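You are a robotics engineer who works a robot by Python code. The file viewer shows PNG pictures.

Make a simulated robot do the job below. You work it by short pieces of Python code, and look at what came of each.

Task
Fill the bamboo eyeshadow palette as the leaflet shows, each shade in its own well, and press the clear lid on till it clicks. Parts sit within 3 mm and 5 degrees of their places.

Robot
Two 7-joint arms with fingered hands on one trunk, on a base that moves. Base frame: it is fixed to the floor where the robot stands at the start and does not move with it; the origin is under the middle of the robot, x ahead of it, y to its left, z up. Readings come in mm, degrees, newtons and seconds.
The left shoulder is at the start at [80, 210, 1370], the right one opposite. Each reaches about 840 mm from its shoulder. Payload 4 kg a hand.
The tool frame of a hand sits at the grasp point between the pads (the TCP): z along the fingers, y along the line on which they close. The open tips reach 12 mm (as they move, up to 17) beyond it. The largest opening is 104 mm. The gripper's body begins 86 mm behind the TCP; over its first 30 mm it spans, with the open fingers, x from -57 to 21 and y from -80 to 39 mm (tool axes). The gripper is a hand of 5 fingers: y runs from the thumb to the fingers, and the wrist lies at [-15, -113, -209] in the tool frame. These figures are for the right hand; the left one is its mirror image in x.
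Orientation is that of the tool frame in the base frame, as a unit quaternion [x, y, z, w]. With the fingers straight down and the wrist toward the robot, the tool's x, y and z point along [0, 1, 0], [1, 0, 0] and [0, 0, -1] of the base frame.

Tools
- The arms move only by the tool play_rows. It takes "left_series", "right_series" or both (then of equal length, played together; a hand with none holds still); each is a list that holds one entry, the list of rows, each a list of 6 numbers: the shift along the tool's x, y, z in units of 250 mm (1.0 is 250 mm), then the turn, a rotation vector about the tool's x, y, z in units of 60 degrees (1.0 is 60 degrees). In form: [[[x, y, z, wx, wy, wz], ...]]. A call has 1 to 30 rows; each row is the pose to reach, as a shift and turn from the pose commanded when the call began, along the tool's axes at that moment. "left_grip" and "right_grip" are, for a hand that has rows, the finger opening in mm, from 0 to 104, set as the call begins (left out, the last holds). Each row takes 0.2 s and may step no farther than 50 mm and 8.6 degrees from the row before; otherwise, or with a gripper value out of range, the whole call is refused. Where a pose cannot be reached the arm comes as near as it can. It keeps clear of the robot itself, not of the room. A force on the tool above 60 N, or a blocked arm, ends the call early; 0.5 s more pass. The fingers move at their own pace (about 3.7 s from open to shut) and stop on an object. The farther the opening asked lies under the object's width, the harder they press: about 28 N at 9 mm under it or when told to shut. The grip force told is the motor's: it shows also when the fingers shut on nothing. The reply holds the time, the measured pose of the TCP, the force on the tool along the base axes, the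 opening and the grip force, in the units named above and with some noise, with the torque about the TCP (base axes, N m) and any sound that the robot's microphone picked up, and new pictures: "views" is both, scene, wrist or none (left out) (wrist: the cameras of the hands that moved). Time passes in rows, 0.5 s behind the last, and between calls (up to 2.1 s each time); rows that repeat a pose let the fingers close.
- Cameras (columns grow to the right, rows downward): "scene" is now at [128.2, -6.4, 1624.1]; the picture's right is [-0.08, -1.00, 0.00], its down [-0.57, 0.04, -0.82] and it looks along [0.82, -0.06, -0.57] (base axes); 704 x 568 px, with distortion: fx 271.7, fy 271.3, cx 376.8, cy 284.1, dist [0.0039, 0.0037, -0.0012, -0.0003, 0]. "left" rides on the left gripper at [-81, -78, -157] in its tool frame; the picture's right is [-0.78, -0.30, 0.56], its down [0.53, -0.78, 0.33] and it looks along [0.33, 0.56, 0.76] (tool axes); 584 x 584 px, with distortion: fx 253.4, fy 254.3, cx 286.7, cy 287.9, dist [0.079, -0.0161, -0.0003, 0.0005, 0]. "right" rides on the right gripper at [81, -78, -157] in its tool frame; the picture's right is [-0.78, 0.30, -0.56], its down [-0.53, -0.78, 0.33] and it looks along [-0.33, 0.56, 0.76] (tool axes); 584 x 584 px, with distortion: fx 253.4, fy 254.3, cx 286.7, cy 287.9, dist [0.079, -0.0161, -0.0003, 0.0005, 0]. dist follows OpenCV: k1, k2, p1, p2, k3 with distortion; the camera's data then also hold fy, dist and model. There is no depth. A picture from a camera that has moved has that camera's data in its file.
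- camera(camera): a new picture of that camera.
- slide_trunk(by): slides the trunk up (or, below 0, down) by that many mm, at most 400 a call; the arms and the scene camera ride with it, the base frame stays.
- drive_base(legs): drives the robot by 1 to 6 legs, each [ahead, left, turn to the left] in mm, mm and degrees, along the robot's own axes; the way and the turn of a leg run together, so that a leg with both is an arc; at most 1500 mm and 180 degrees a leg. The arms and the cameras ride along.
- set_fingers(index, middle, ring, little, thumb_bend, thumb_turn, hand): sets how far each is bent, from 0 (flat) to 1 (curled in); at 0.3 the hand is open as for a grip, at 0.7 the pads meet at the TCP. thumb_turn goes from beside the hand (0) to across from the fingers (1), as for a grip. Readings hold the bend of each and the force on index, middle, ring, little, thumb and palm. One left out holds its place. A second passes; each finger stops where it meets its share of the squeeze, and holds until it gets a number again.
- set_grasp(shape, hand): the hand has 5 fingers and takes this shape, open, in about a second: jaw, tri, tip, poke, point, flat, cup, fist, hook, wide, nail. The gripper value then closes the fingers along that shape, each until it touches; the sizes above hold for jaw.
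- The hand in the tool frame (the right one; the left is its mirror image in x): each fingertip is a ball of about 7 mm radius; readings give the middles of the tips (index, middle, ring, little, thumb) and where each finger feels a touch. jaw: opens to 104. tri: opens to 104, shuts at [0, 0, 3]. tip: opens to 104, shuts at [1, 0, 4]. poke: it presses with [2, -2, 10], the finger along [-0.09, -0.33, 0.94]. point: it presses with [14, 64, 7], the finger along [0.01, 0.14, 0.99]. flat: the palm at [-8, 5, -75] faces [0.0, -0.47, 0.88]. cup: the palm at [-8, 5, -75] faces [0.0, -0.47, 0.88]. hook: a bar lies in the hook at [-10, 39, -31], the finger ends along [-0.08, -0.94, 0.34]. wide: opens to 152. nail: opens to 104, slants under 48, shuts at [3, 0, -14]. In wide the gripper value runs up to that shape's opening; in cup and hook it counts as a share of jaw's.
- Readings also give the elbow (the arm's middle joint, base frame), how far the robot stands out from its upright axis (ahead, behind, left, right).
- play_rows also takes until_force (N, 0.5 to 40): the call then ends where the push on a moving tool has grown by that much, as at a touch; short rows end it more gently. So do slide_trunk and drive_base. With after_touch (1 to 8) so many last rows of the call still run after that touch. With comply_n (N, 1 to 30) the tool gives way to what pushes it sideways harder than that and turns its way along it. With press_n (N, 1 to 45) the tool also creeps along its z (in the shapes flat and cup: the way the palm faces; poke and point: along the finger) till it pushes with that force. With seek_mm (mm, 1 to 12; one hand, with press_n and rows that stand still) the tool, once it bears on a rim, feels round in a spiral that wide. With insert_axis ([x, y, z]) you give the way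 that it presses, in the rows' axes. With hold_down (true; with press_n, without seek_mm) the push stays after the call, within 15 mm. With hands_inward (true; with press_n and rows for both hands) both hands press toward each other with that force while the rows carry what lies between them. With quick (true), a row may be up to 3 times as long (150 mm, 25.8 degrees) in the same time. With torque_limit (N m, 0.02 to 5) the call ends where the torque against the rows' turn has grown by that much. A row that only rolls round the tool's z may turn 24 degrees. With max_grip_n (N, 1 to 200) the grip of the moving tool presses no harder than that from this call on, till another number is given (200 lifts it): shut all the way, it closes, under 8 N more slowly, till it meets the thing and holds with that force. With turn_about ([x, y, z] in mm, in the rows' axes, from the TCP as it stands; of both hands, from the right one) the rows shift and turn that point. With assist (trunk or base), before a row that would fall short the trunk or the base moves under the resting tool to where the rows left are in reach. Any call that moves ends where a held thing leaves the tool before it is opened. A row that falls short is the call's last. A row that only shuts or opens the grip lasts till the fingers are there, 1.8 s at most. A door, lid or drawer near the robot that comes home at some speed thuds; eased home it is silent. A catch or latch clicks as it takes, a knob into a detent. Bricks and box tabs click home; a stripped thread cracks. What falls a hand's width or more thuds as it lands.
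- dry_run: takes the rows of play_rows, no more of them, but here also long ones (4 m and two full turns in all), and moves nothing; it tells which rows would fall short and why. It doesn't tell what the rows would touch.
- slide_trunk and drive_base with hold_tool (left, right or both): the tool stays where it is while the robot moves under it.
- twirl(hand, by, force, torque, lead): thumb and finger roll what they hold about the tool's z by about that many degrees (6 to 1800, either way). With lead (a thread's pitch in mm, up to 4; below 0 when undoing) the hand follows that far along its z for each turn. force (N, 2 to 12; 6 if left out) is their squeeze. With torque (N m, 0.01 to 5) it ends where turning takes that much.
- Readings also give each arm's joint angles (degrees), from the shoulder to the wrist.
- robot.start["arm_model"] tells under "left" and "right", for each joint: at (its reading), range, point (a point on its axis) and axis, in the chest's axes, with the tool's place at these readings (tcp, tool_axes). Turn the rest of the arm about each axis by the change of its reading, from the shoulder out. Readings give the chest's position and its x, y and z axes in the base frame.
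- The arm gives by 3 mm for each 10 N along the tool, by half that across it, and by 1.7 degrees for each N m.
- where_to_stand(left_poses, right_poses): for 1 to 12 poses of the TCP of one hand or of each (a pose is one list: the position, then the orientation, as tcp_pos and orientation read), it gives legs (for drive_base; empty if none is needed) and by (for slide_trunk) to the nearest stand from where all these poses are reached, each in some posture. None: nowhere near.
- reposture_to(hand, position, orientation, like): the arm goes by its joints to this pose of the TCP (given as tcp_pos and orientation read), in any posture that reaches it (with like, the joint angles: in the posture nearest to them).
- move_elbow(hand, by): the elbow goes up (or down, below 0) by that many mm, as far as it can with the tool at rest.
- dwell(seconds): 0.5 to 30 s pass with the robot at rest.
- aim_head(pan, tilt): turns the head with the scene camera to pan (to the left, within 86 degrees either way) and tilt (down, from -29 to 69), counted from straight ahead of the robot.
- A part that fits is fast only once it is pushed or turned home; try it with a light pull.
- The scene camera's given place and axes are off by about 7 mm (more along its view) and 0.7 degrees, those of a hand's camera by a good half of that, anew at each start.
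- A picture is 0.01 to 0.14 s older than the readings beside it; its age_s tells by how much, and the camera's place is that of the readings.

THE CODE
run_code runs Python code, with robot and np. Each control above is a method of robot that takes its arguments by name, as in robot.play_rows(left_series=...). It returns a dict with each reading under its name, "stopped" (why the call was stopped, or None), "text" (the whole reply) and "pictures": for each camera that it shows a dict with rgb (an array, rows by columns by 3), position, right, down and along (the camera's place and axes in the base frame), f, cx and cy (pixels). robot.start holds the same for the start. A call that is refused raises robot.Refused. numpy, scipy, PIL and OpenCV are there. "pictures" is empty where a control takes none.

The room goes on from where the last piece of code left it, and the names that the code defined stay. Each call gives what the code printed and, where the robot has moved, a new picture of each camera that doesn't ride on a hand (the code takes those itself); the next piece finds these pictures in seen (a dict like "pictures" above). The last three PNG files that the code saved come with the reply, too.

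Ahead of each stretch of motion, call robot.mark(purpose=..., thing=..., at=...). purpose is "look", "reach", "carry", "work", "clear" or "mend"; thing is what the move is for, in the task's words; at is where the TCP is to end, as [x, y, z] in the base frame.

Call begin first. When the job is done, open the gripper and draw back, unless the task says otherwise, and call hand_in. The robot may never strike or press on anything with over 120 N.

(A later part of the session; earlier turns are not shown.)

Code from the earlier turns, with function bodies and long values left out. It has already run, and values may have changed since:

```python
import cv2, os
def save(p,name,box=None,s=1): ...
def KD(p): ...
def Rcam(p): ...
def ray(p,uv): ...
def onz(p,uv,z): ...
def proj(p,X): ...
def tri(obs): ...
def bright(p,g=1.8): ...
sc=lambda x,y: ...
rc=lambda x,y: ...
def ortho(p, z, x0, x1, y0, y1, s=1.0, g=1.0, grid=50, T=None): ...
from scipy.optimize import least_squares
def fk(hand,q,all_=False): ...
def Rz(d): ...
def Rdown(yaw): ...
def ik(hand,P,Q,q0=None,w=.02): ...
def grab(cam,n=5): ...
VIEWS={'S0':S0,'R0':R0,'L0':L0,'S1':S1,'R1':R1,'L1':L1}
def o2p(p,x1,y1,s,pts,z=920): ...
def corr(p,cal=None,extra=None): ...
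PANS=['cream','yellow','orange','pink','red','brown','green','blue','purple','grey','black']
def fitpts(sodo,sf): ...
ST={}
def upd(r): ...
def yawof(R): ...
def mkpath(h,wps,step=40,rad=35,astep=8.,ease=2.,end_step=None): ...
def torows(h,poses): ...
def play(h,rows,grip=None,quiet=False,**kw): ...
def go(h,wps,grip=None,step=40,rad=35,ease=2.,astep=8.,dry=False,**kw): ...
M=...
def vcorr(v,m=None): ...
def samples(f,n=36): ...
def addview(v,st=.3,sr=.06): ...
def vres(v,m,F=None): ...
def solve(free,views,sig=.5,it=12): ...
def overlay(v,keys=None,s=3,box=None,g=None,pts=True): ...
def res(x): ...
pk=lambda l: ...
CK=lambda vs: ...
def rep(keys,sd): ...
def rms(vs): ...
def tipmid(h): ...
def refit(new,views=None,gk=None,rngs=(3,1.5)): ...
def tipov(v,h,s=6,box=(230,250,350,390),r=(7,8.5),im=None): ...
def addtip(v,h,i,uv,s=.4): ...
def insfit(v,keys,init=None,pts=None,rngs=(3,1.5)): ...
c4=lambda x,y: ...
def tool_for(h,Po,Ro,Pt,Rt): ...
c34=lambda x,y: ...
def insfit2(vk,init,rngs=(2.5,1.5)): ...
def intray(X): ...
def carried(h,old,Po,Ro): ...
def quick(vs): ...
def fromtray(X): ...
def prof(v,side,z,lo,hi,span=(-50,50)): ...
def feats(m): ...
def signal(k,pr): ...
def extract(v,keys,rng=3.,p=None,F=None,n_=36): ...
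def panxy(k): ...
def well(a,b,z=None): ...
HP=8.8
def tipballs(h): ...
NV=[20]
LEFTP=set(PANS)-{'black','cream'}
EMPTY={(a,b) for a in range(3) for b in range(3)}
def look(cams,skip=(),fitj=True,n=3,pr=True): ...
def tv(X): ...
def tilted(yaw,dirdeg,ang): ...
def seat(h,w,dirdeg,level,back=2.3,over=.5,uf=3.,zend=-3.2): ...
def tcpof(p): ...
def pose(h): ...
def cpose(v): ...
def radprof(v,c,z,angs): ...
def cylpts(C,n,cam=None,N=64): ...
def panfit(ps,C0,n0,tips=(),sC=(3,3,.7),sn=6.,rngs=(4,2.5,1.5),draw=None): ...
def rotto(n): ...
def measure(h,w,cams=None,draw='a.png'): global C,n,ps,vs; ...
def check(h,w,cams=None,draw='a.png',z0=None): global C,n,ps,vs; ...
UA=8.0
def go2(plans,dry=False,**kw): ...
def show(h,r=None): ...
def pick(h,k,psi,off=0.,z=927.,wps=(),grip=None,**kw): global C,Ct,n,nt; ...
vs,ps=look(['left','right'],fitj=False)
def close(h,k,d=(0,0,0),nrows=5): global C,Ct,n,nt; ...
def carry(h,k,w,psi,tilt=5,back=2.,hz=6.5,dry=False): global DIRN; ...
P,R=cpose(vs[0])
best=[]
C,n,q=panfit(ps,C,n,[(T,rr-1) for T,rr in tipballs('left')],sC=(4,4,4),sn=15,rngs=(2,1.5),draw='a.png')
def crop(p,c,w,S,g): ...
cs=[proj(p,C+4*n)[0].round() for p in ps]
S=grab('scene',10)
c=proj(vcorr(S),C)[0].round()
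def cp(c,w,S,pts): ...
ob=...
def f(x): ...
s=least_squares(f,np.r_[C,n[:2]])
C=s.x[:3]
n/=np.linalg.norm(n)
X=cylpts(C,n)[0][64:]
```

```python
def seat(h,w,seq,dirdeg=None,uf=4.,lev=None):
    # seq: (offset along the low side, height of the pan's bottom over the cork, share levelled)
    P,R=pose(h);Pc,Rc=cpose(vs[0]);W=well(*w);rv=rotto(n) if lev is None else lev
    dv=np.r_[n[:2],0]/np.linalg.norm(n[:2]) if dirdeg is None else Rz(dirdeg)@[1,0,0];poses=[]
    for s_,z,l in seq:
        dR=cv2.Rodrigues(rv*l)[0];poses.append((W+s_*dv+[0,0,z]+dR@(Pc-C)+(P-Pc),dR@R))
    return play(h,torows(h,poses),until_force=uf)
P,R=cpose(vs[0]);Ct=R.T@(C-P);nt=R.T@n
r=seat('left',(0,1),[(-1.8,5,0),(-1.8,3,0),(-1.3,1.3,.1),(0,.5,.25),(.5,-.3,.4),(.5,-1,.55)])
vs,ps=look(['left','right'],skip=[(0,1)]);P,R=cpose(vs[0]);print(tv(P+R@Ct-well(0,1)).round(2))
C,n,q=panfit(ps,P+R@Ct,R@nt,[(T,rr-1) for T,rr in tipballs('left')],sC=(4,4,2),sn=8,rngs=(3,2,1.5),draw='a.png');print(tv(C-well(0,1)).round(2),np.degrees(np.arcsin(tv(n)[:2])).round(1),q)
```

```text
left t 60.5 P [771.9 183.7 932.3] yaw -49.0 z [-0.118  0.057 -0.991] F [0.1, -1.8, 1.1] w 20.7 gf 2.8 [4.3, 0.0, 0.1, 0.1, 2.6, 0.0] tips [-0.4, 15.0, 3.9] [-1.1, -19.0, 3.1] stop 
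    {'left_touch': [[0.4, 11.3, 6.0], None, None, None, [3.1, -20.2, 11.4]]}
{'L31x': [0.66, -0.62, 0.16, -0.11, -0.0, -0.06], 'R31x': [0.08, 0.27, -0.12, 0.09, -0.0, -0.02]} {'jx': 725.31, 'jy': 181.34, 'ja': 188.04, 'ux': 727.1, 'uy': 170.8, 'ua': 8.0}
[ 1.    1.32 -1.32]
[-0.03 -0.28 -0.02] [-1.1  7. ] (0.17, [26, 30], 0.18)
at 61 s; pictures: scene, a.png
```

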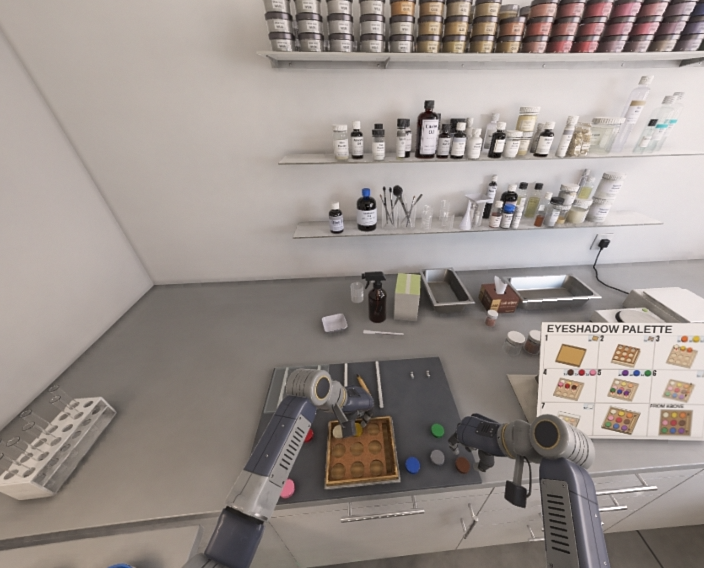

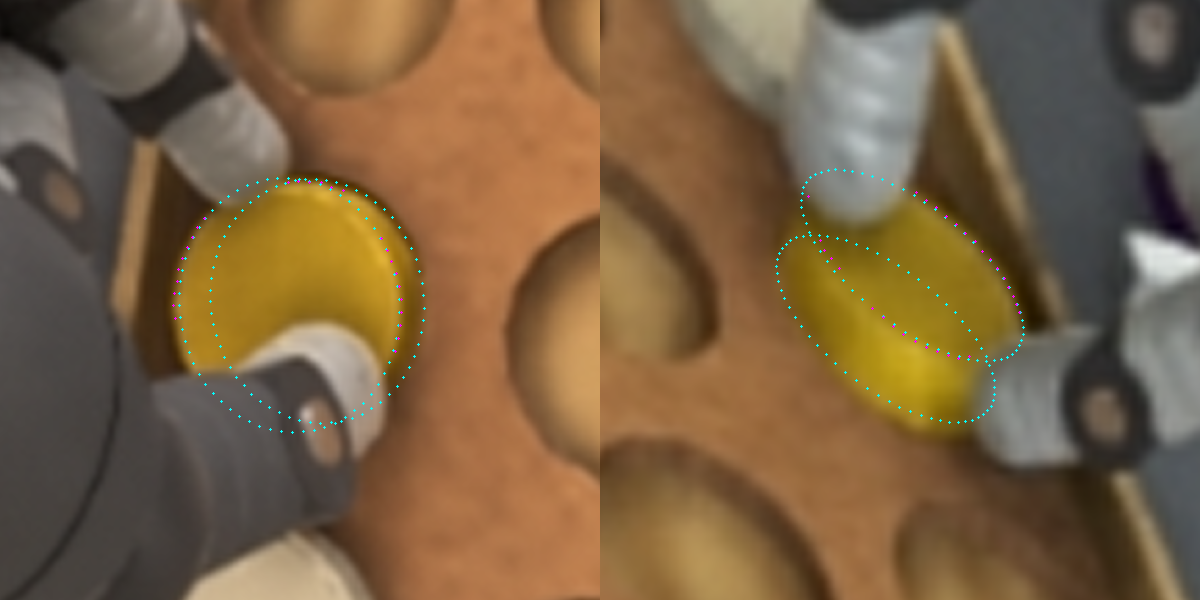

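```python
robot.mark(purpose='clear',thing='yellow eyeshadow pan',at=[772,184,932])
r=play('left',[[0]*6]*3,grip=31)
check('left',(0,1),['left','right'],z0=-2)
```

```text
left t 62.0 P [771.7 183.6 932.3] yaw -49.0 z [-0.114  0.055 -0.992] F [-1.3, 1.0, 3.3] w 32.7 gf 0.1 [2.8, 0.0, 0.0, 0.0, 0.1, 0.2] tips [0.1, 20.4, 2.6] [-0.5, -23.2, 2.2] stop 
    {'left_mean force': [-0.26, -0.32, 2.2], 'left_touch': [[-2.9, 21.7, 10.9], None, None, None, None], 'right_mean force': [0.03, -0.18, 0.05]}
{'L32x': [0.45, -0.15, 0.06, -0.0, 0.08, -0.05], 'R32x': [-0.02, 0.28, 0.02, 0.09, 0.01, -0.01]} {'jx': 725.57, 'jy': 180.72, 'ja': 188.19, 'ux': 727.04, 'uy': 170.63, 'ua': 8.03}
seen [ 0.81  0.68 -3.06] tilt [-0.6  0.1] (0.1, [43, 46], 0.28)
at 62 s; pictures: scene, a.png
```

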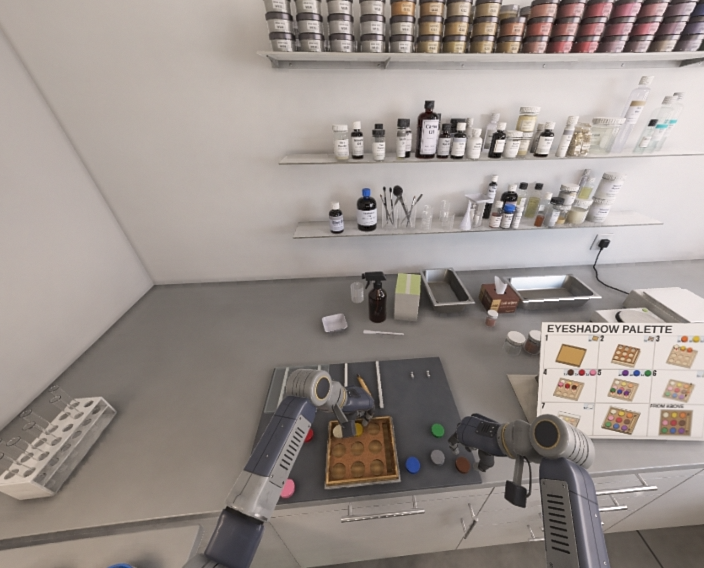

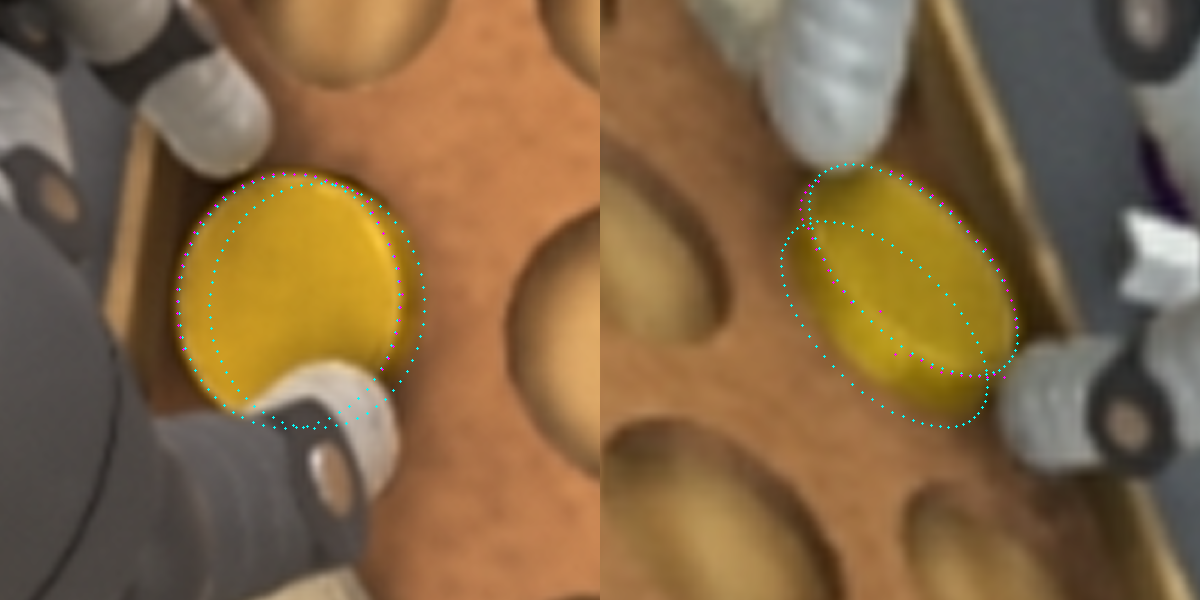

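```python
EMPTY.discard((0,1))
def approach(h,k,psi,off=2.,lift=True):
    P,R=pose(h);Rg=Rdown(UA+psi);Pg=panxy(k)-Rg@[off,-1.2,0]+[0,0,924]
    robot.mark(purpose='reach',thing=k+' eyeshadow pan',at=Pg.round().tolist())
    return go(h,[(P+[0,0,34],R),(Pg+[0,0,24],Rg)],rad=20,step=40,ease=2.5)
def down(h,k,psi,off=2.,z=924.):
    Rg=Rdown(UA+psi);Pg=panxy(k)-Rg@[off,-1.2,0]+[0,0,z]
    robot.mark(purpose='reach',thing=k+' eyeshadow pan',at=Pg.round().tolist())
    vs,ps=look([h],fitj=False,pr=False);dP=pose(h)[0]-cpose(vs[0])[0]
    r=go(h,[(Pg+dP,Rg)],grip=41,step=9,ease=2)
    vs,ps=look([h],fitj=False,pr=False);d=Pg-cpose(vs[0])[0];print('to go',d.round(2))
    return d
r=approach('left','orange',-52)
d=down('left','orange',-52)
save(bright(VIEWS['L%dx'%(NV[0]-1)],1.2),'a.png',(200,230,420,450),4)
```

```text
left t 64.2 P [727.5 401.2 946.7] yaw -44.1 z [-0.006  0.002 -1.   ] F [0.1, 0.3, -0.1] w 31.0 gf 0.0 [0.1, 0.0, 0.0, 0.0, 0.1, 0.0] tips [-1.1, 22.7, 4.3] [0.3, -23.6, 2.9] stop 
left t 65.7 P [730.2 402.2 925.1] yaw -43.6 z [ 0.     0.004 -1.   ] F [-0.1, 0.6, 0.3] w 39.1 gf 0.0 [0.1, 0.0, 0.0, 0.1, 0.0, 0.0] tips [0.6, 27.3, 3.6] [-0.1, -28.1, 3.6] stop 
to go [-0.34  0.65 -1.4 ]
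at 66 s; pictures: scene, a.png
```

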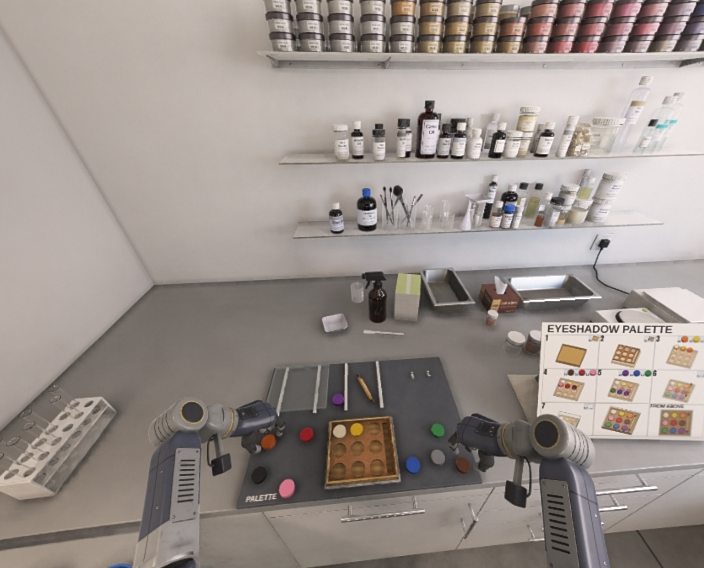

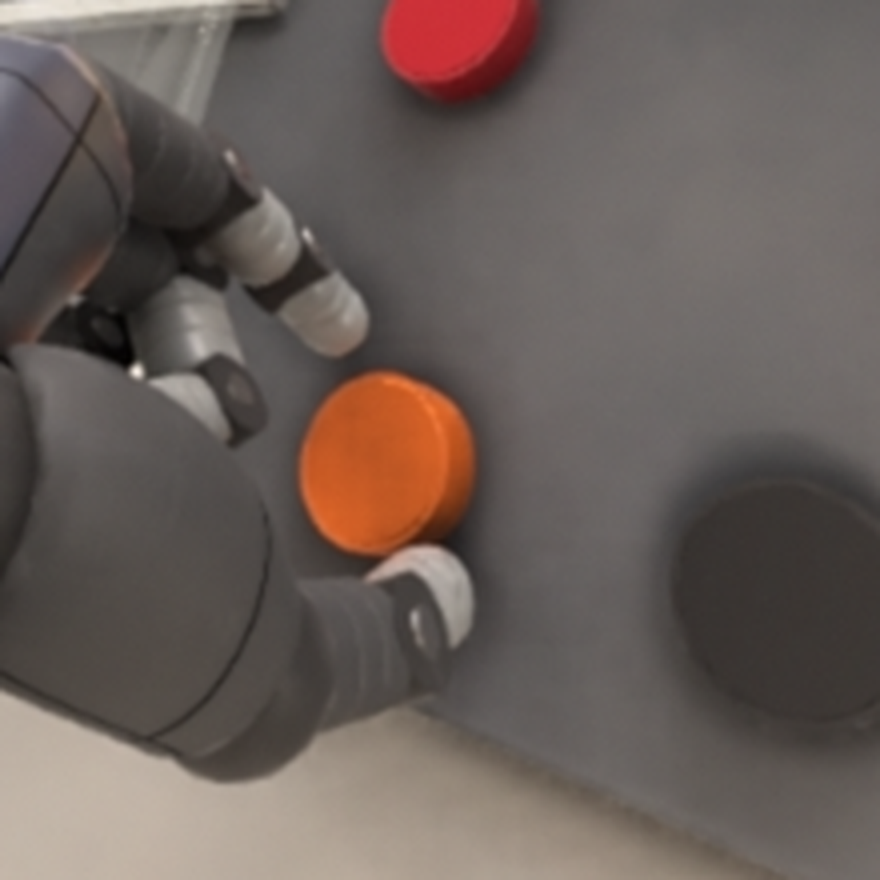

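```python
ok=close('left','orange',d*[.7,.7,.9]);print(ok)
if ok:
    r=carry('left','orange',(0,2),-57,tilt=6)
    measure('left',(0,2),['left','right'],draw='b.png')
```

```text
left t 67.1 P [732.2 401.9 925.4] yaw -43.7 z [-0.001  0.003 -1.   ] F [0.5, 0.0, 1.1] w 26.2 gf 5.1 [4.8, 0.0, 0.0, 0.0, 4.6, 0.0] tips [-0.3, 18.6, 3.6] [0.2, -21.4, 3.4] stop 
    {'left_mean force': [-0.02, -0.11, 0.37], 'left_touch': [[-0.2, 14.8, 5.5], None, None, None, [0.2, -16.6, 5.2]], 'right_mean force': [0.11, -0.28, 0.04]}
{'L35x': [-0.89, -0.69, -0.27, 0.1, -0.13, -0.08]} {}
in tool [ 1.52 -1.52 15.98] [0.3 0.2] (0.18, [31], 0.2) moved [0.86 0.16]
False
at 67 s; pictures: scene, a.png
```

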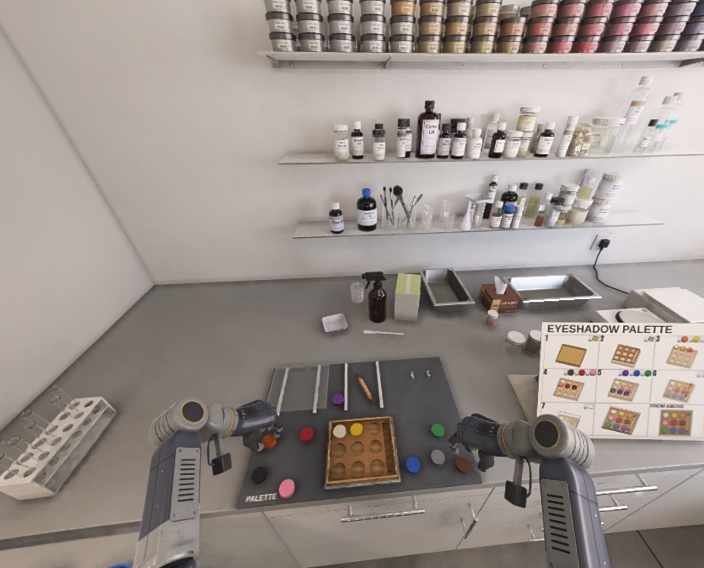

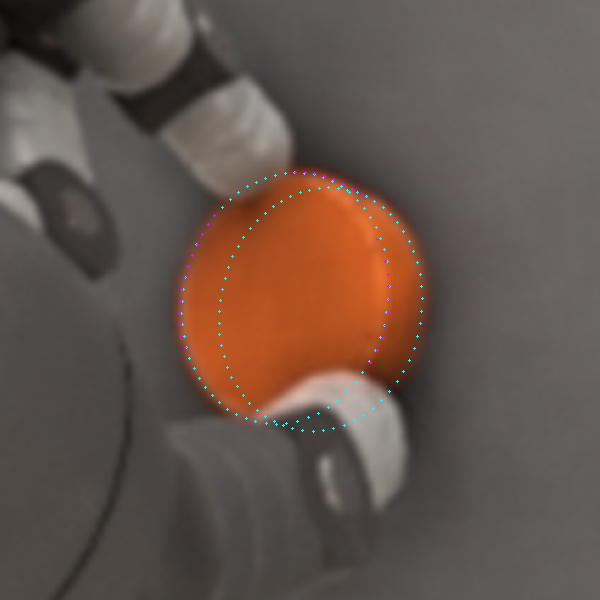

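```python
M['orange_x'],M['orange_y']=C[:2]
P,R=pose('left')
r=play('left',torows('left',[(P+[0,0,-z],R) for z in(.5,1.5,2.1)]),max_grip_n=1)
ok=close('left','orange',nrows=3);print(ok)
```

```text
left t 68.2 P [731.8 401.7 924. ] yaw -43.7 z [-0.001  0.005 -1.   ] F [-1.1, 0.4, 1.8] w 26.8 gf 1.2 [1.5, 0.1, 0.0, 0.0, 2.1, 0.0] tips [-0.3, 19.6, 3.8] [0.9, -22.0, 3.2] stop 
    {'left_touch': [[0.1, 14.6, 4.6], None, None, None, [-0.1, -17.1, 5.0]]}
left t 69.2 P [731.4 401.6 923.3] yaw -43.7 z [-0.001  0.003 -1.   ] F [-0.1, -1.0, 0.7] w 27.8 gf 4.9 [4.8, 0.0, 0.0, 0.1, 5.3, 0.0] tips [-0.3, 19.6, 3.8] [0.9, -22.0, 3.2] stop 
    {'left_mean force': [-0.35, 0.03, 1.39], 'left_touch': [[0.3, 15.3, 4.2], None, None, None, [-0.3, -17.0, 3.3]], 'right_mean force': [-0.03, -0.11, 0.0]}
{'L36x': [-0.07, -0.52, -0.4, 0.13, -0.2, 0.01]} {}
in tool [ 1.43 -1.48 13.86] [0.2 0. ] (0.09, [30], 0.22) moved [0.12 0.04]
True
at 69 s; pictures: scene, a.png
```

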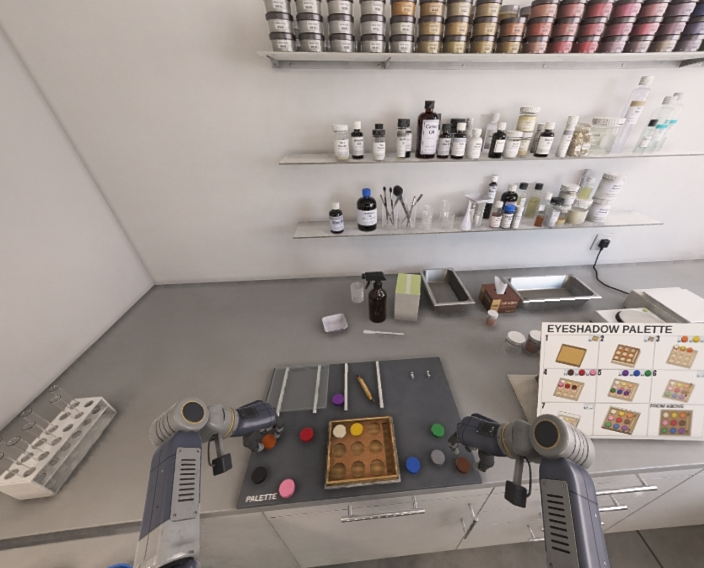

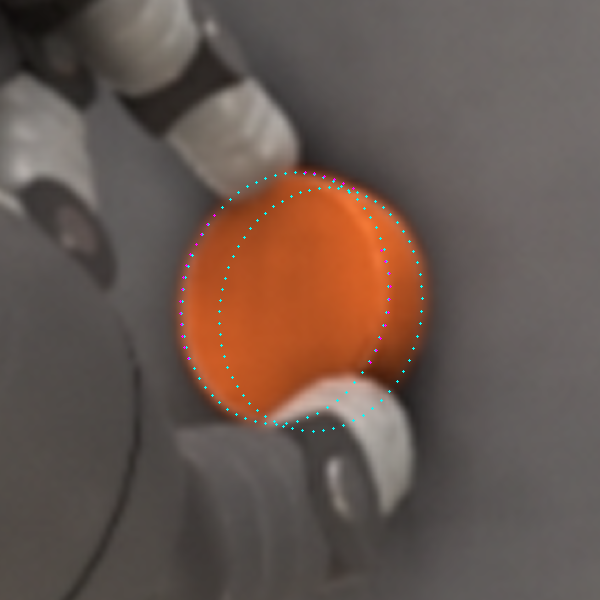

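```python
def measure(h,w,cams=None,draw='a.png'):
    global C,n,vs,ps
    vs,ps=look(list(cams or [h]),skip=[w]);P,R=cpose(vs[0]);Cr=P+R@Ct;nr=R@nt
    C1,n1,q1=panfit(ps[:1],Cr,nr,tipballs(h),sC=(3,3,.1),sn=1.)
    C,n,q=panfit(ps,Cr,nr,tipballs(h),draw=draw,sC=(3,3,.5),sn=1.5)
    f=lambda C,n:(tv(C-well(*w)).round(2).tolist(),np.degrees(tv(n)[:2]).round(1).tolist())
    print('rigid',f(Cr,nr),'own cam',f(C1,n1),q1,'all',f(C,n),q)
r=carry('left','orange',(0,2),-57,tilt=7)
measure('left',(0,2),['left','right'])
```

```text
left t 71.9 P [774.9 141.7 935.3] yaw -48.9 z [-0.095 -0.081 -0.992] F [0.1, -0.6, 0.6] w 27.7 gf 5.0 [4.9, 0.0, 0.0, 0.0, 4.9, 0.1] tips [-0.3, 19.6, 3.8] [0.9, -22.0, 3.2] stop 
    {'left_touch': [[1.0, 14.9, 4.0], None, None, None, [0.9, -17.4, 2.3]]}
err [-0.12  0.46 -1.26]
{'L37x': [0.04, -0.73, 1.54, -0.08, -0.0, -0.12], 'R37x': [0.07, 0.23, -0.09, 0.1, -0.01, -0.03]} {'jx': 725.82, 'jy': 180.64, 'ja': 188.16, 'ux': 727.17, 'uy': 170.58, 'ua': 7.91}
rigid ([-2.13, -1.65, 6.81], [6.2, 4.0]) own cam ([-1.99, -1.6, 6.81], [5.9, 3.9]) (0.05, [23], 0.2) all ([-1.92, -1.83, 7.12], [7.0, 6.0]) (0.14, [23, 31], 0.05)
at 72 s; pictures: scene, a.png
```

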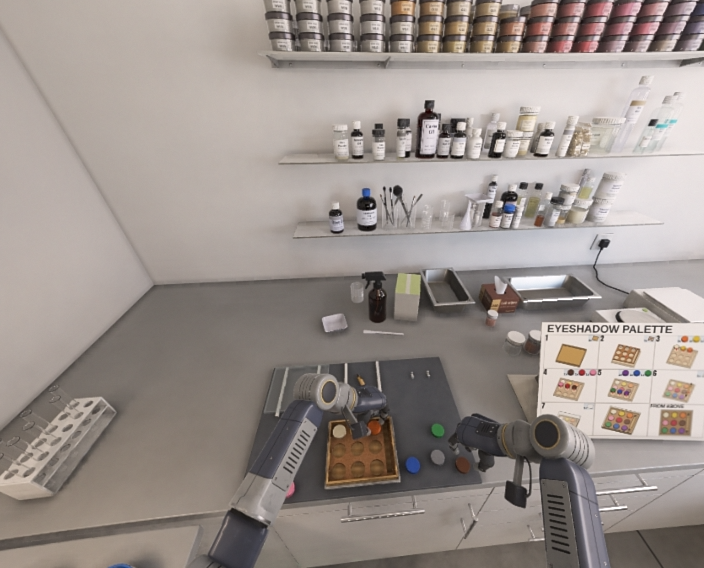

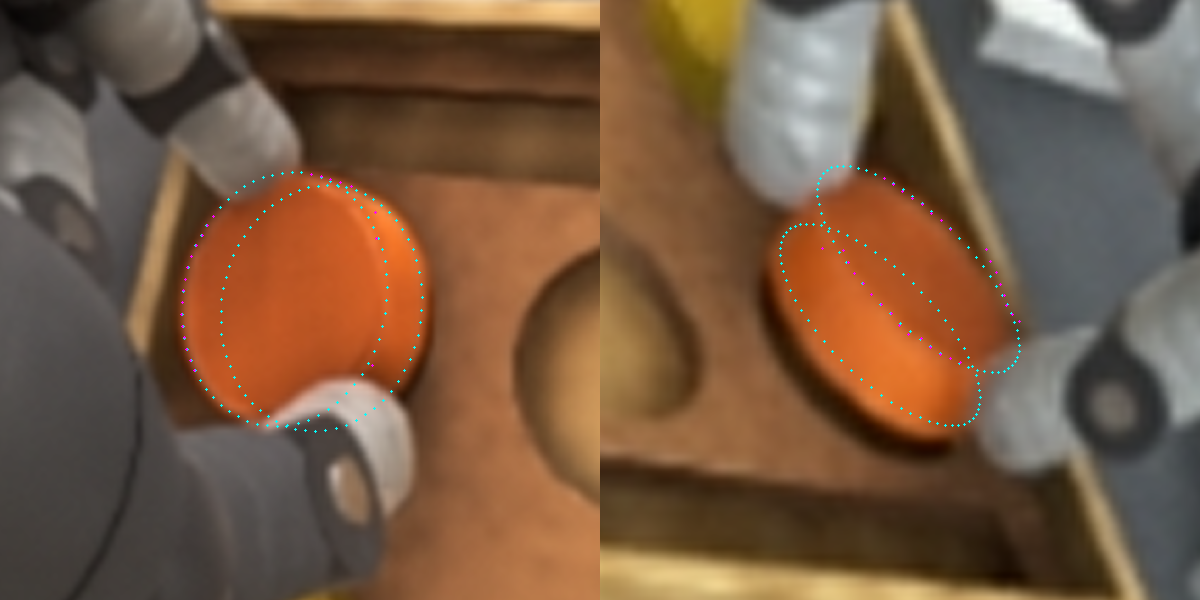

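```python
def pancrop(v,k,H=8.8):
    p=vcorr(v);C=np.r_[XY0[k],M['zb']];X=cylpts(C,np.array([0,0,1.]))[0];c=proj(p,C+[0,0,4])[0];w=np.linalg.norm(np.ptp(proj(p,X),axis=0))*.55;S=180/w
    im=cv2.warpAffine(bright(p,2.2 if p['cam']=='right' else 1.3),np.array([[S,0,180-S*c[0]],[0,S,180-S*c[1]]]),(360,360),flags=cv2.INTER_CUBIC)
    for q in proj(p,X):cv2.circle(im,tuple(np.round((q-c)*S+180).astype(int).tolist()),1,(0,255,255),-1)
    cv2.putText(im,v+' '+k,(4,16),0,.5,(255,255,255));return im
XY0={k:panxy(k)[:2] for k in PANS};XY0['orange']=np.array([730.97,403.]);XY0['yellow']=np.array([939.3,261.5])
L=[('R9','orange'),('R8','orange'),('R8','pink'),('R9','red'),('R26x','red'),('R21x','yellow'),('R21x','purple'),('R26x','blue'),('L30x','blue'),('L30x','green'),('L30x','brown'),('R7','cream')]
ims=[pancrop(*a) for a in L];save(np.vstack([np.hstack(ims[i:i+4]) for i in(0,4,8)]),'a.png')
```

```text
at 72 s; pictures: a.png
```

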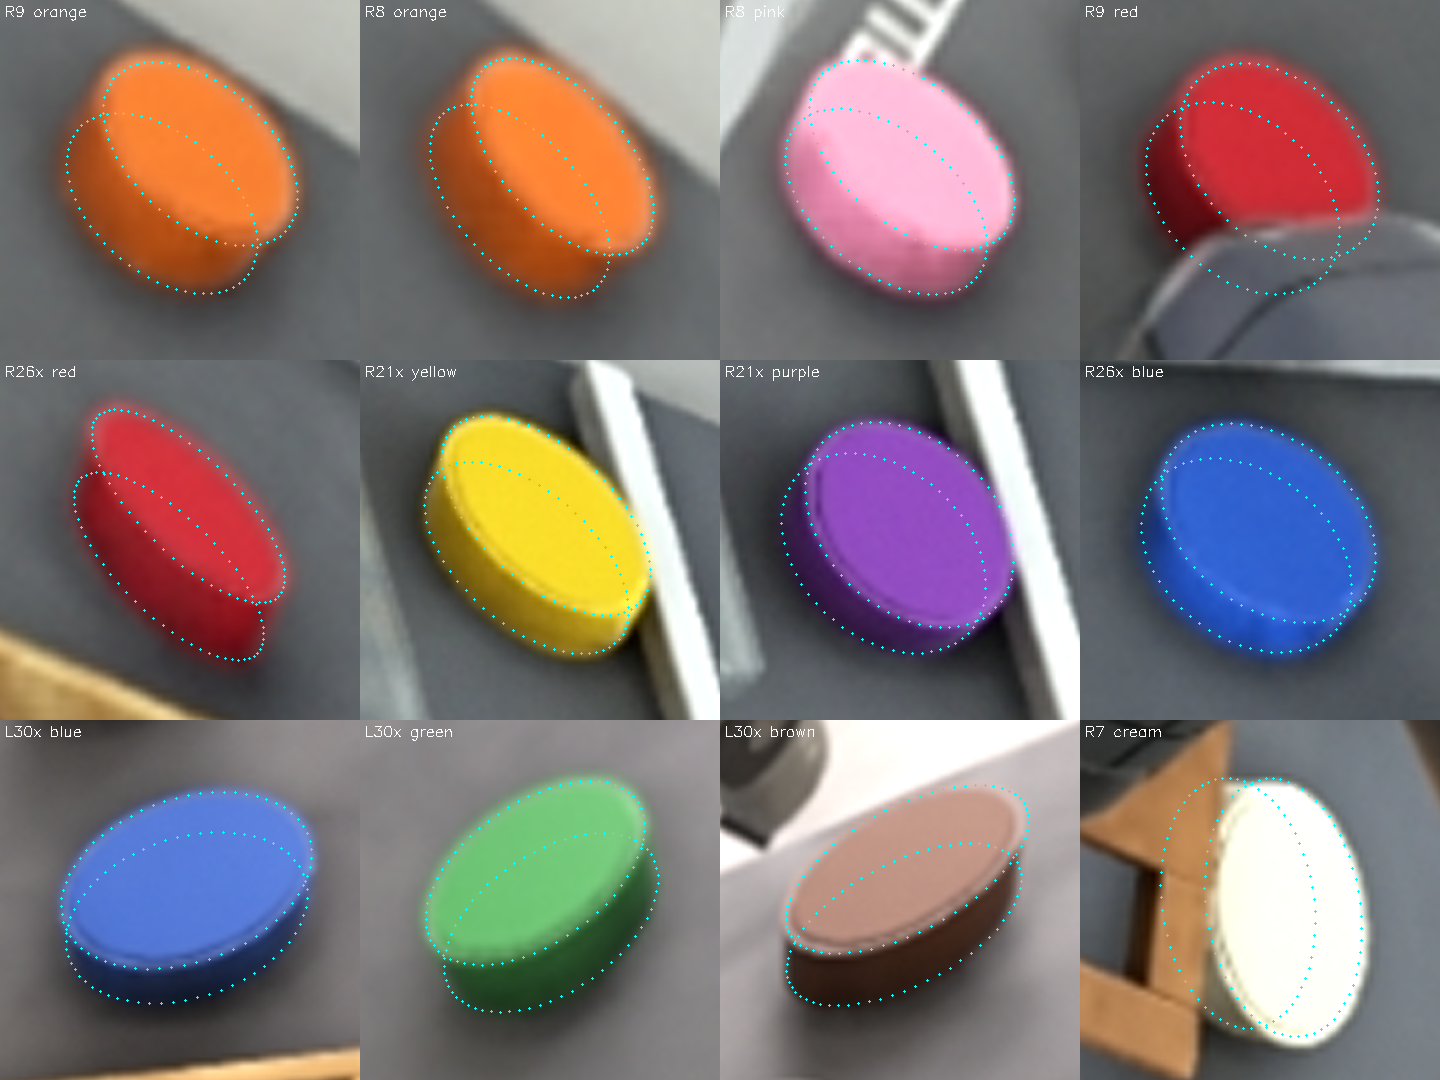

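```python
SEQ=[(-1.8,4,0),(-1.6,1.8,0),(-.8,.9,0),(.2,.5,.1),(.5,.2,.25),(.5,.2,.25)]
r=seat('left',(0,2),SEQ,DIRN)
measure('left',(0,2),['left','right'])
```

```text
left t 73.4 P [775.4 144.  930.4] yaw -49.0 z [-0.066 -0.048 -0.997] F [1.0, 0.6, -0.1] w 27.7 gf 5.4 [4.8, 0.1, 0.0, 0.0, 5.0, 0.1] tips [-0.3, 19.6, 3.8] [-0.1, -21.5, 4.1] stop 
    {'left_touch': [[1.9, 14.7, 3.7], None, None, None, [0.7, -16.8, 2.7]]}
{'L38x': [1.07, -0.37, -0.01, -0.24, -0.13, -0.09], 'R38x': [0.15, 0.24, -0.17, 0.11, 0.0, -0.02]} {'jx': 726.2, 'jy': 181.04, 'ja': 188.03, 'ux': 727.09, 'uy': 170.9, 'ua': 7.82}
rigid ([0.18, 0.49, 0.59], [4.3, 2.6]) own cam ([0.36, 0.56, 0.59], [3.8, 3.1]) (0.09, [32], 0.19) all ([0.74, 0.36, -0.1], [3.6, 4.4]) (0.17, [33, 34], 0.22)
at 73 s; pictures: scene, a.png
```

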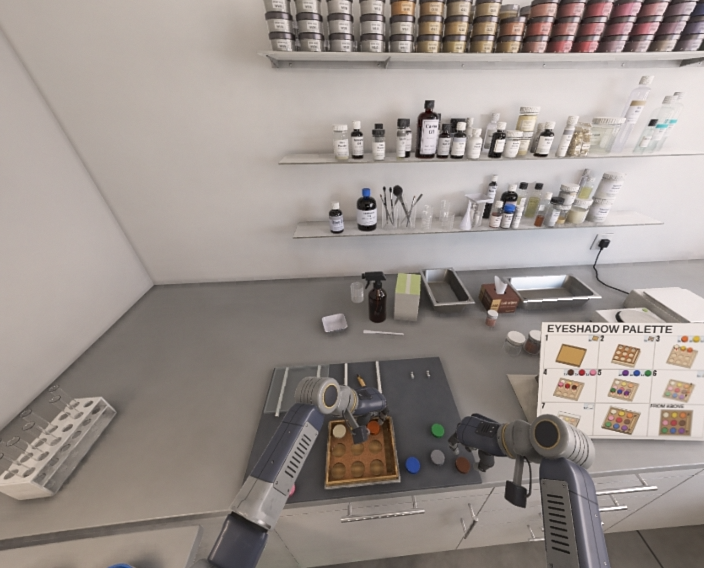

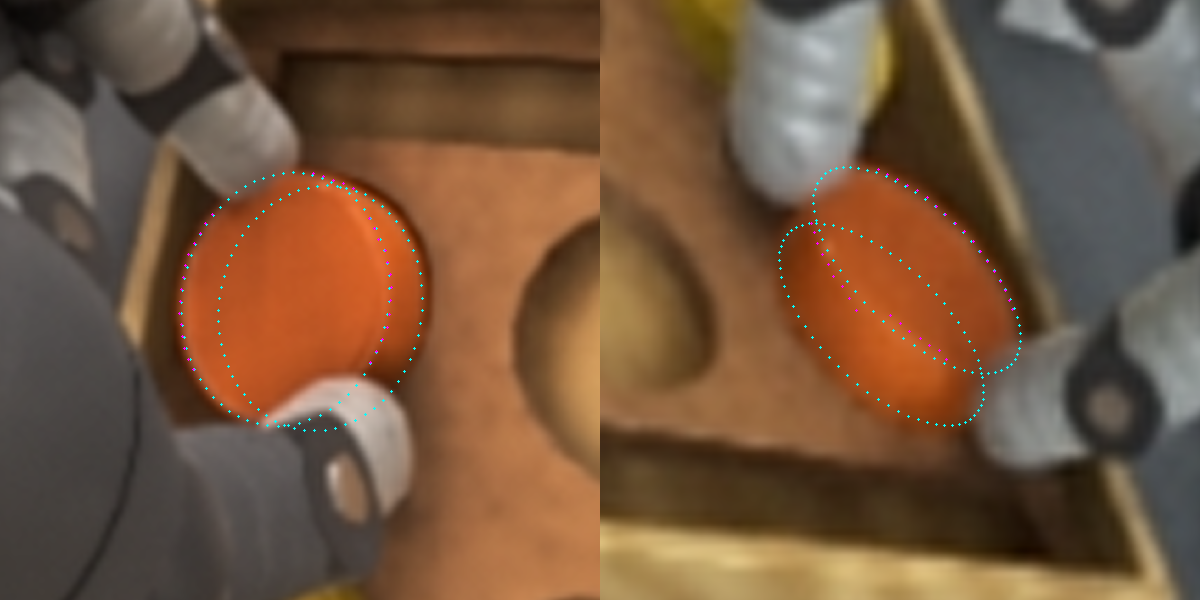

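```python
def release(h,k,w,cams):
    robot.mark(purpose='clear',thing=k+' eyeshadow pan',at=pose(h)[0].round().tolist())
    P,R=pose(h);r=play(h,torows(h,[(P+[0,0,z],R) for z in(0,0,.8)]),grip=34)
    check(h,w,cams,z0=-2.5,draw='c.png')
    ok=np.degrees(np.linalg.norm(n[:2]))<2.8 and np.linalg.norm((C-well(*w))[:2])<1.5 and (C-well(*w))[2]<-2.2
    if ok:EMPTY.discard(w)
    print('seated',ok);return ok
ok=release('left','orange',(0,2),['left','right'])
```

```text
left t 74.9 P [775.4 143.9 930.5] yaw -49.1 z [-0.067 -0.049 -0.997] F [-0.6, -0.7, -1.4] w 33.3 gf 0.1 [0.0, 0.0, 0.1, 0.1, 0.0, 0.0] tips [0.5, 24.6, 3.8] [-0.1, -24.9, 2.9] stop 
{'L39x': [0.96, -0.69, 0.29, -0.06, -0.06, -0.13], 'R39x': [0.03, 0.23, -0.0, 0.11, 0.0, -0.02]} {'jx': 726.24, 'jy': 181.32, 'ja': 187.99, 'ux': 727.12, 'uy': 171.02, 'ua': 7.83}
seen [ 0.28 -0.12 -3.09] tilt [0.1 0.3] (0.12, [50, 52], 0.33)
seated True
at 75 s; pictures: scene, c.png
```

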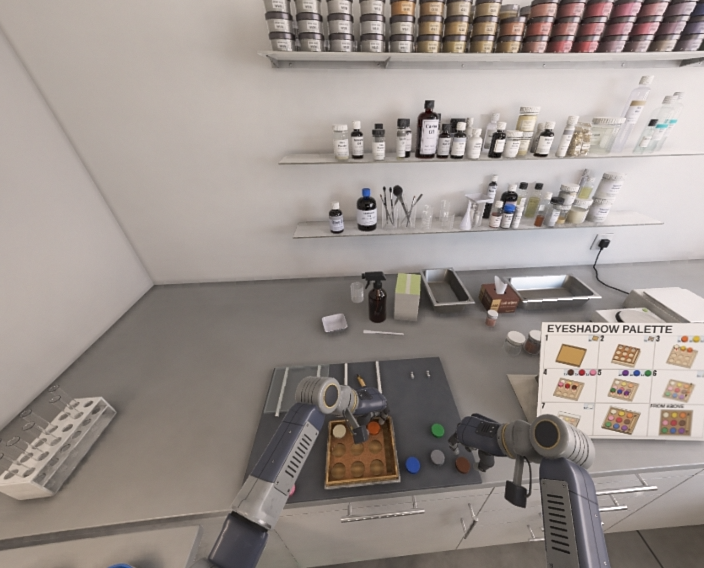

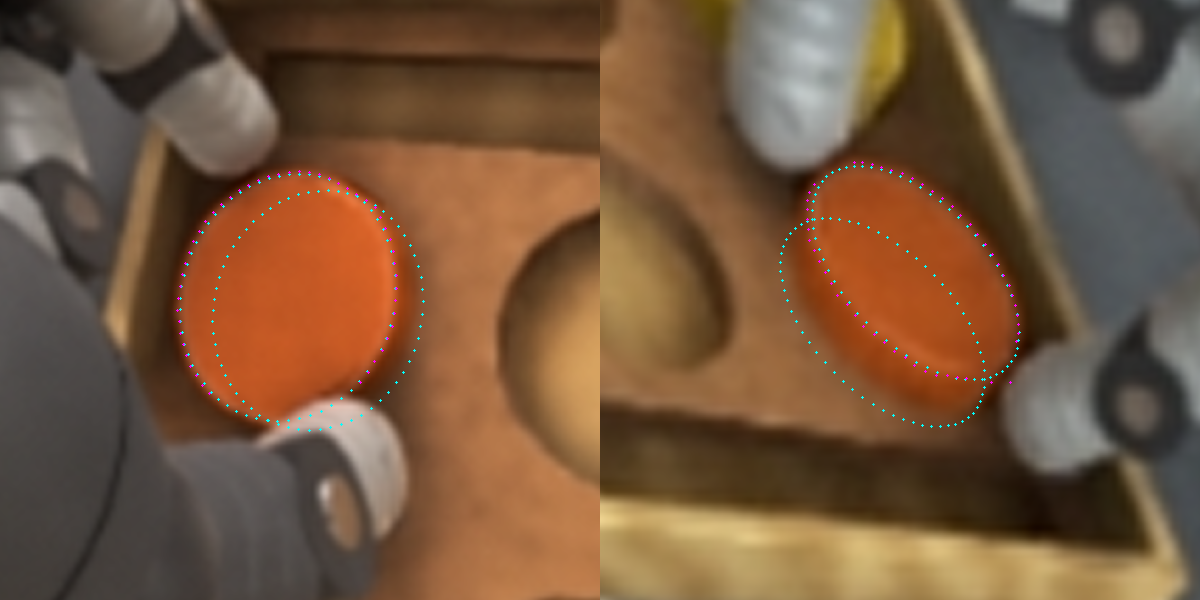

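```python
def close(h,k,d=(0,0,0),nrows=5):
    global Ct,nt,C,n
    P,R=pose(h);r=play(h,torows(h,[(P+np.array(d),R)]*nrows),grip=0,max_grip_n=5)
    LEFTP.discard(k)
    vs,ps=look([h],fitj=False,pr=False)
    C,n,q=panfit(ps,panxy(k)+[0,0,M['zb']],np.array([0,0,1.]),tipballs(h),sC=(3,3,.05),sn=.7,draw='a.png',rngs=(5,3,2,1.5))
    P,R=cpose(vs[0]);Ct=R.T@(C-P);nt=R.T@n;print('in tool',Ct.round(2),np.degrees(nt[:2]).round(1),q,'moved',(C-panxy(k))[:2].round(2))
    return 25.5<r[h+'_width']<33 and r[h+'_finger_force']>3 and q[0]<.25 and Ct[2]<15.4
def fetch(h,k,w,psi_p,psi_w,off,cams,appr=True):
    if appr:
        r=approach(h,k,psi_p,off)
        if r['stopped']:return False
    d=down(h,k,psi_p,off,z=923.2)
    if ST['stopped'] or np.abs(d).max()>3.2:return False
    if not close(h,k,d*[.5,.5,1. if d[2]<0 else .5]):print('check grip');return False
    r=carry(h,k,w,psi_w,tilt=7)
    measure(h,w,cams,draw='b.png');P,R=cpose(vs[0])
    return not r['stopped'] and np.linalg.norm(C-(P+R@Ct))<1.6 and r[h+'_width']>25
ok=fetch('left','pink',(1,0),-35,-27,2.5,['left','right']);print(ok)
if ok:
    r=seat('left',(1,0),SEQ,DIRN);measure('left',(1,0),['left','right'],draw='c.png')
```

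```text
left t 77.2 P [637.1 321.2 945.3] yaw -27.1 z [ 0.002 -0.003 -1.   ] F [0.5, 0.0, -0.4] w 33.5 gf 0.0 [0.1, 0.0, 0.0, 0.0, 0.0, 0.0] tips [0.5, 24.6, 3.8] [-0.1, -24.9, 2.9] stop 
left t 78.4 P [638.  324.6 924.3] yaw -27.1 z [ 0.001 -0.001 -1.   ] F [0.9, 0.3, -0.5] w 39.0 gf 0.0 [0.0, 0.0, 0.0, 0.0, 0.0, 0.0] tips [0.3, 26.9, 4.1] [-0.3, -27.8, 3.0] stop 
to go [-0.4  -1.4  -0.41]
left t 80.4 P [636.5 322.7 923.7] yaw -27.2 z [-0.    -0.002 -1.   ] F [-0.5, -0.1, 0.2] w 26.2 gf 4.7 [5.1, 0.0, 0.0, 0.0, 5.3, 0.0] tips [-0.2, 20.3, 4.3] [0.1, -20.7, 2.8] stop 
    {'left_mean force': [-0.1, -0.08, 0.33], 'left_touch': [[1.3, 16.8, 5.1], None, None, None, [0.6, -15.1, 3.3]], 'right_mean force': [-0.13, -0.13, -0.01]}
in tool [ 2.97 -0.11 14.4 ] [-0.4  0.2] (0.05, [19], 0.21) moved [0.92 0.43]
left t 82.7 P [719.2 221.8 937.4] yaw -18.8 z [-0.042 -0.114 -0.993] F [0.5, 0.3, -0.2] w 26.2 gf 4.9 [5.1, 0.1, 0.1, 0.0, 5.2, 0.1] tips [-0.2, 20.3, 4.3] [0.1, -20.7, 2.8] stop 
    {'left_touch': [[1.1, 16.3, 4.2], None, None, None, [0.7, -15.2, 4.2]]}
err [ 0.02 -0.04  0.13]
{'L43x': [0.44, -0.03, 0.44, -0.04, 0.0, -0.11], 'R43x': [-0.18, 0.32, -0.15, 0.1, -0.03, 0.01]} {'jx': 726.09, 'jy': 180.91, 'ja': 188.09, 'ux': 726.93, 'uy': 171.14, 'ua': 8.0}
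rigid ([-0.2, -1.81, 7.05], [3.3, 5.7]) own cam ([-0.32, -1.67, 7.05], [3.0, 5.7]) (0.07, [29], 0.18) all ([-0.65, -1.88, 7.94], [4.6, 6.9]) (0.14, [23, 32], 0.05)
True
left t 84.1 P [721.1 222.1 929. ] yaw -18.9 z [-0.024 -0.085 -0.996] F [-2.0, -0.5, 1.9] w 26.3 gf 4.9 [4.6, 0.1, 0.0, 0.0, 7.5, 0.1] tips [-0.2, 20.3, 4.3] [0.0, -21.6, 2.8] stop 
    {'left_touch': [[1.2, 14.5, 4.0], None, None, None, [0.6, -18.1, 5.1]]}
{'L44x': [0.02, 0.29, 0.94, -0.1, 0.04, 0.03], 'R44x': [0.07, 0.23, -0.41, 0.11, -0.04, 0.02]} {'jx': 726.07, 'jy': 180.73, 'ja': 188.07, 'ux': 726.88, 'uy': 171.12, 'ua': 7.93}
rigid ([1.45, -0.79, -0.96], [2.1, 4.2]) own cam ([1.21, -0.71, -0.96], [2.6, 4.2]) (0.09, [22], 0.05) all ([0.76, -0.91, -0.03], [3.9, 6.0]) (0.12, [25, 32], -0.03)
at 84 s; pictures: scene, a.png, b.png, c.png
```

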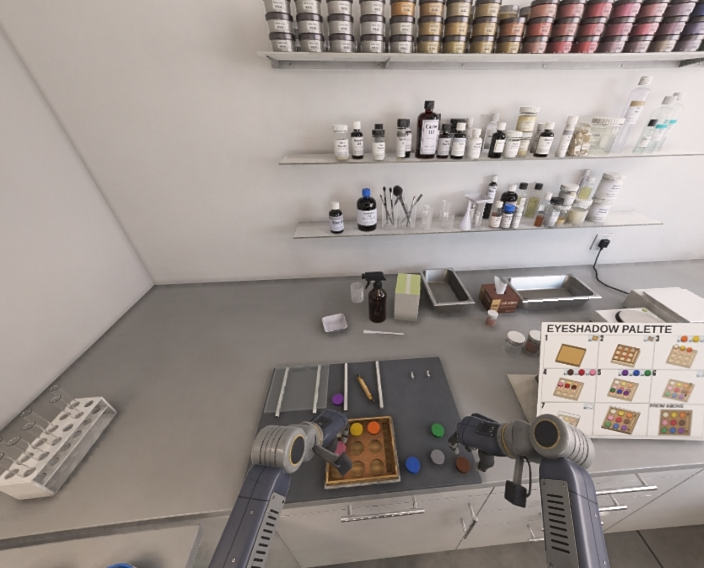

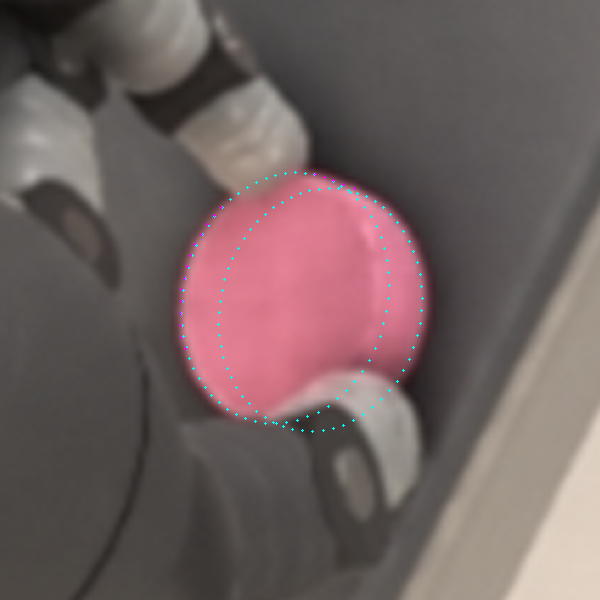

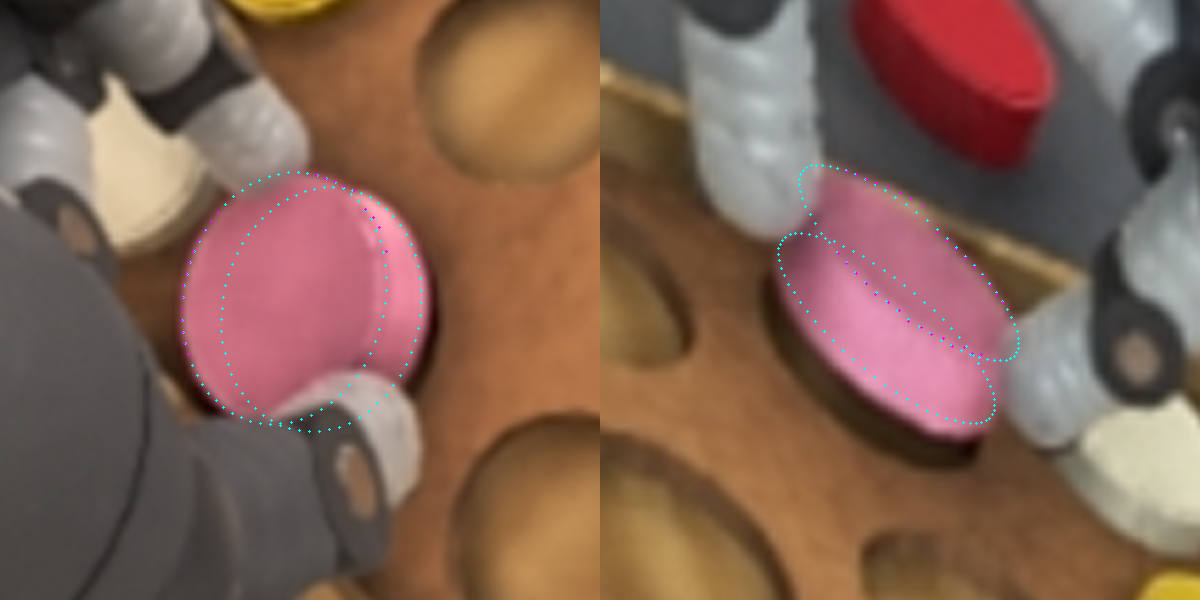

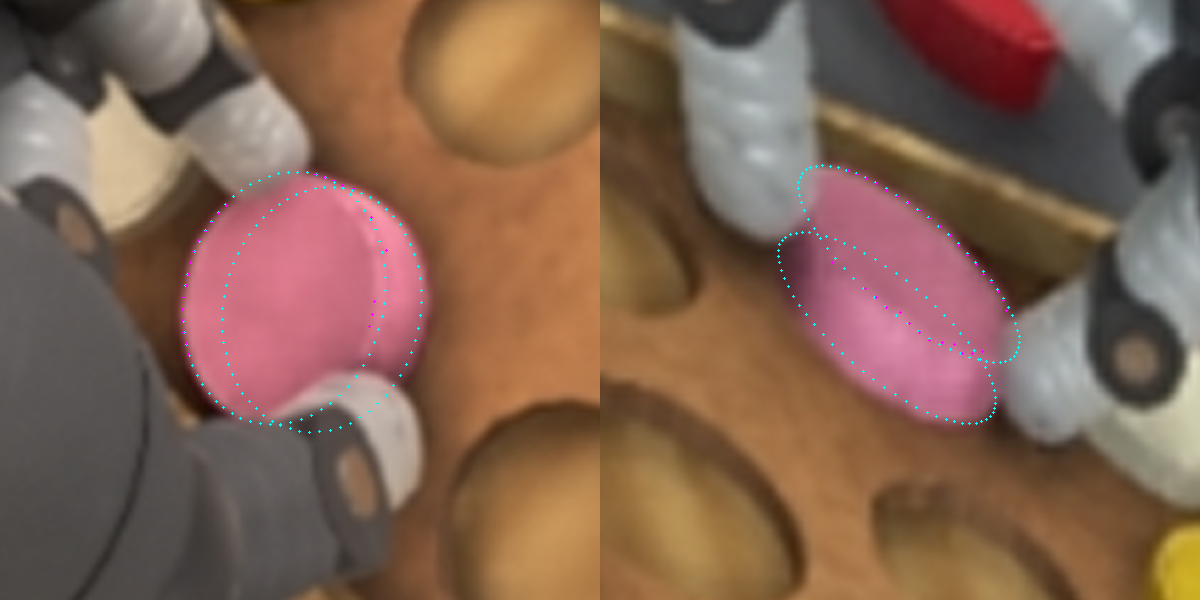

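```python
def nudge(h,d):
    P,R=pose(h);D=Rz(M['ua'])@np.array(d,float)
    return play(h,torows(h,[(P+D*[.6,.6,1],R),(P+D,R)]))
r=nudge('left',(-.3,1.1,.8));measure('left',(1,0),['left','right'],draw='b.png')
if np.linalg.norm((C-well(1,0))[:2])<.9: ok=release('left','pink',(1,0),['left','right'])
```

```text
left t 84.7 P [721.  223.  930.4] yaw -18.7 z [-0.025 -0.085 -0.996] F [-0.3, -0.6, -0.4] w 26.2 gf 5.0 [4.9, 0.0, 0.0, 0.0, 5.5, 0.0] tips [-0.2, 20.3, 4.3] [0.0, -21.6, 2.8] stop 
    {'left_touch': [[1.2, 15.7, 3.7], None, None, None, [-0.3, -15.8, 3.6]]}
{'L45x': [0.28, 0.19, -0.1, -0.0, 0.02, -0.1], 'R45x': [0.03, 0.22, -0.31, 0.1, -0.01, 0.01]} {'jx': 726.15, 'jy': 180.95, 'ja': 188.0, 'ux': 726.91, 'uy': 171.17, 'ua': 8.01}
rigid ([1.72, -0.17, -0.46], [2.1, 4.1]) own cam ([0.94, -0.22, -0.46], [2.6, 4.7]) (0.08, [24], 0.01) all ([0.86, -0.48, 0.23], [4.6, 7.0]) (0.1, [24, 32], -0.15)
at 85 s; pictures: scene, b.png
```

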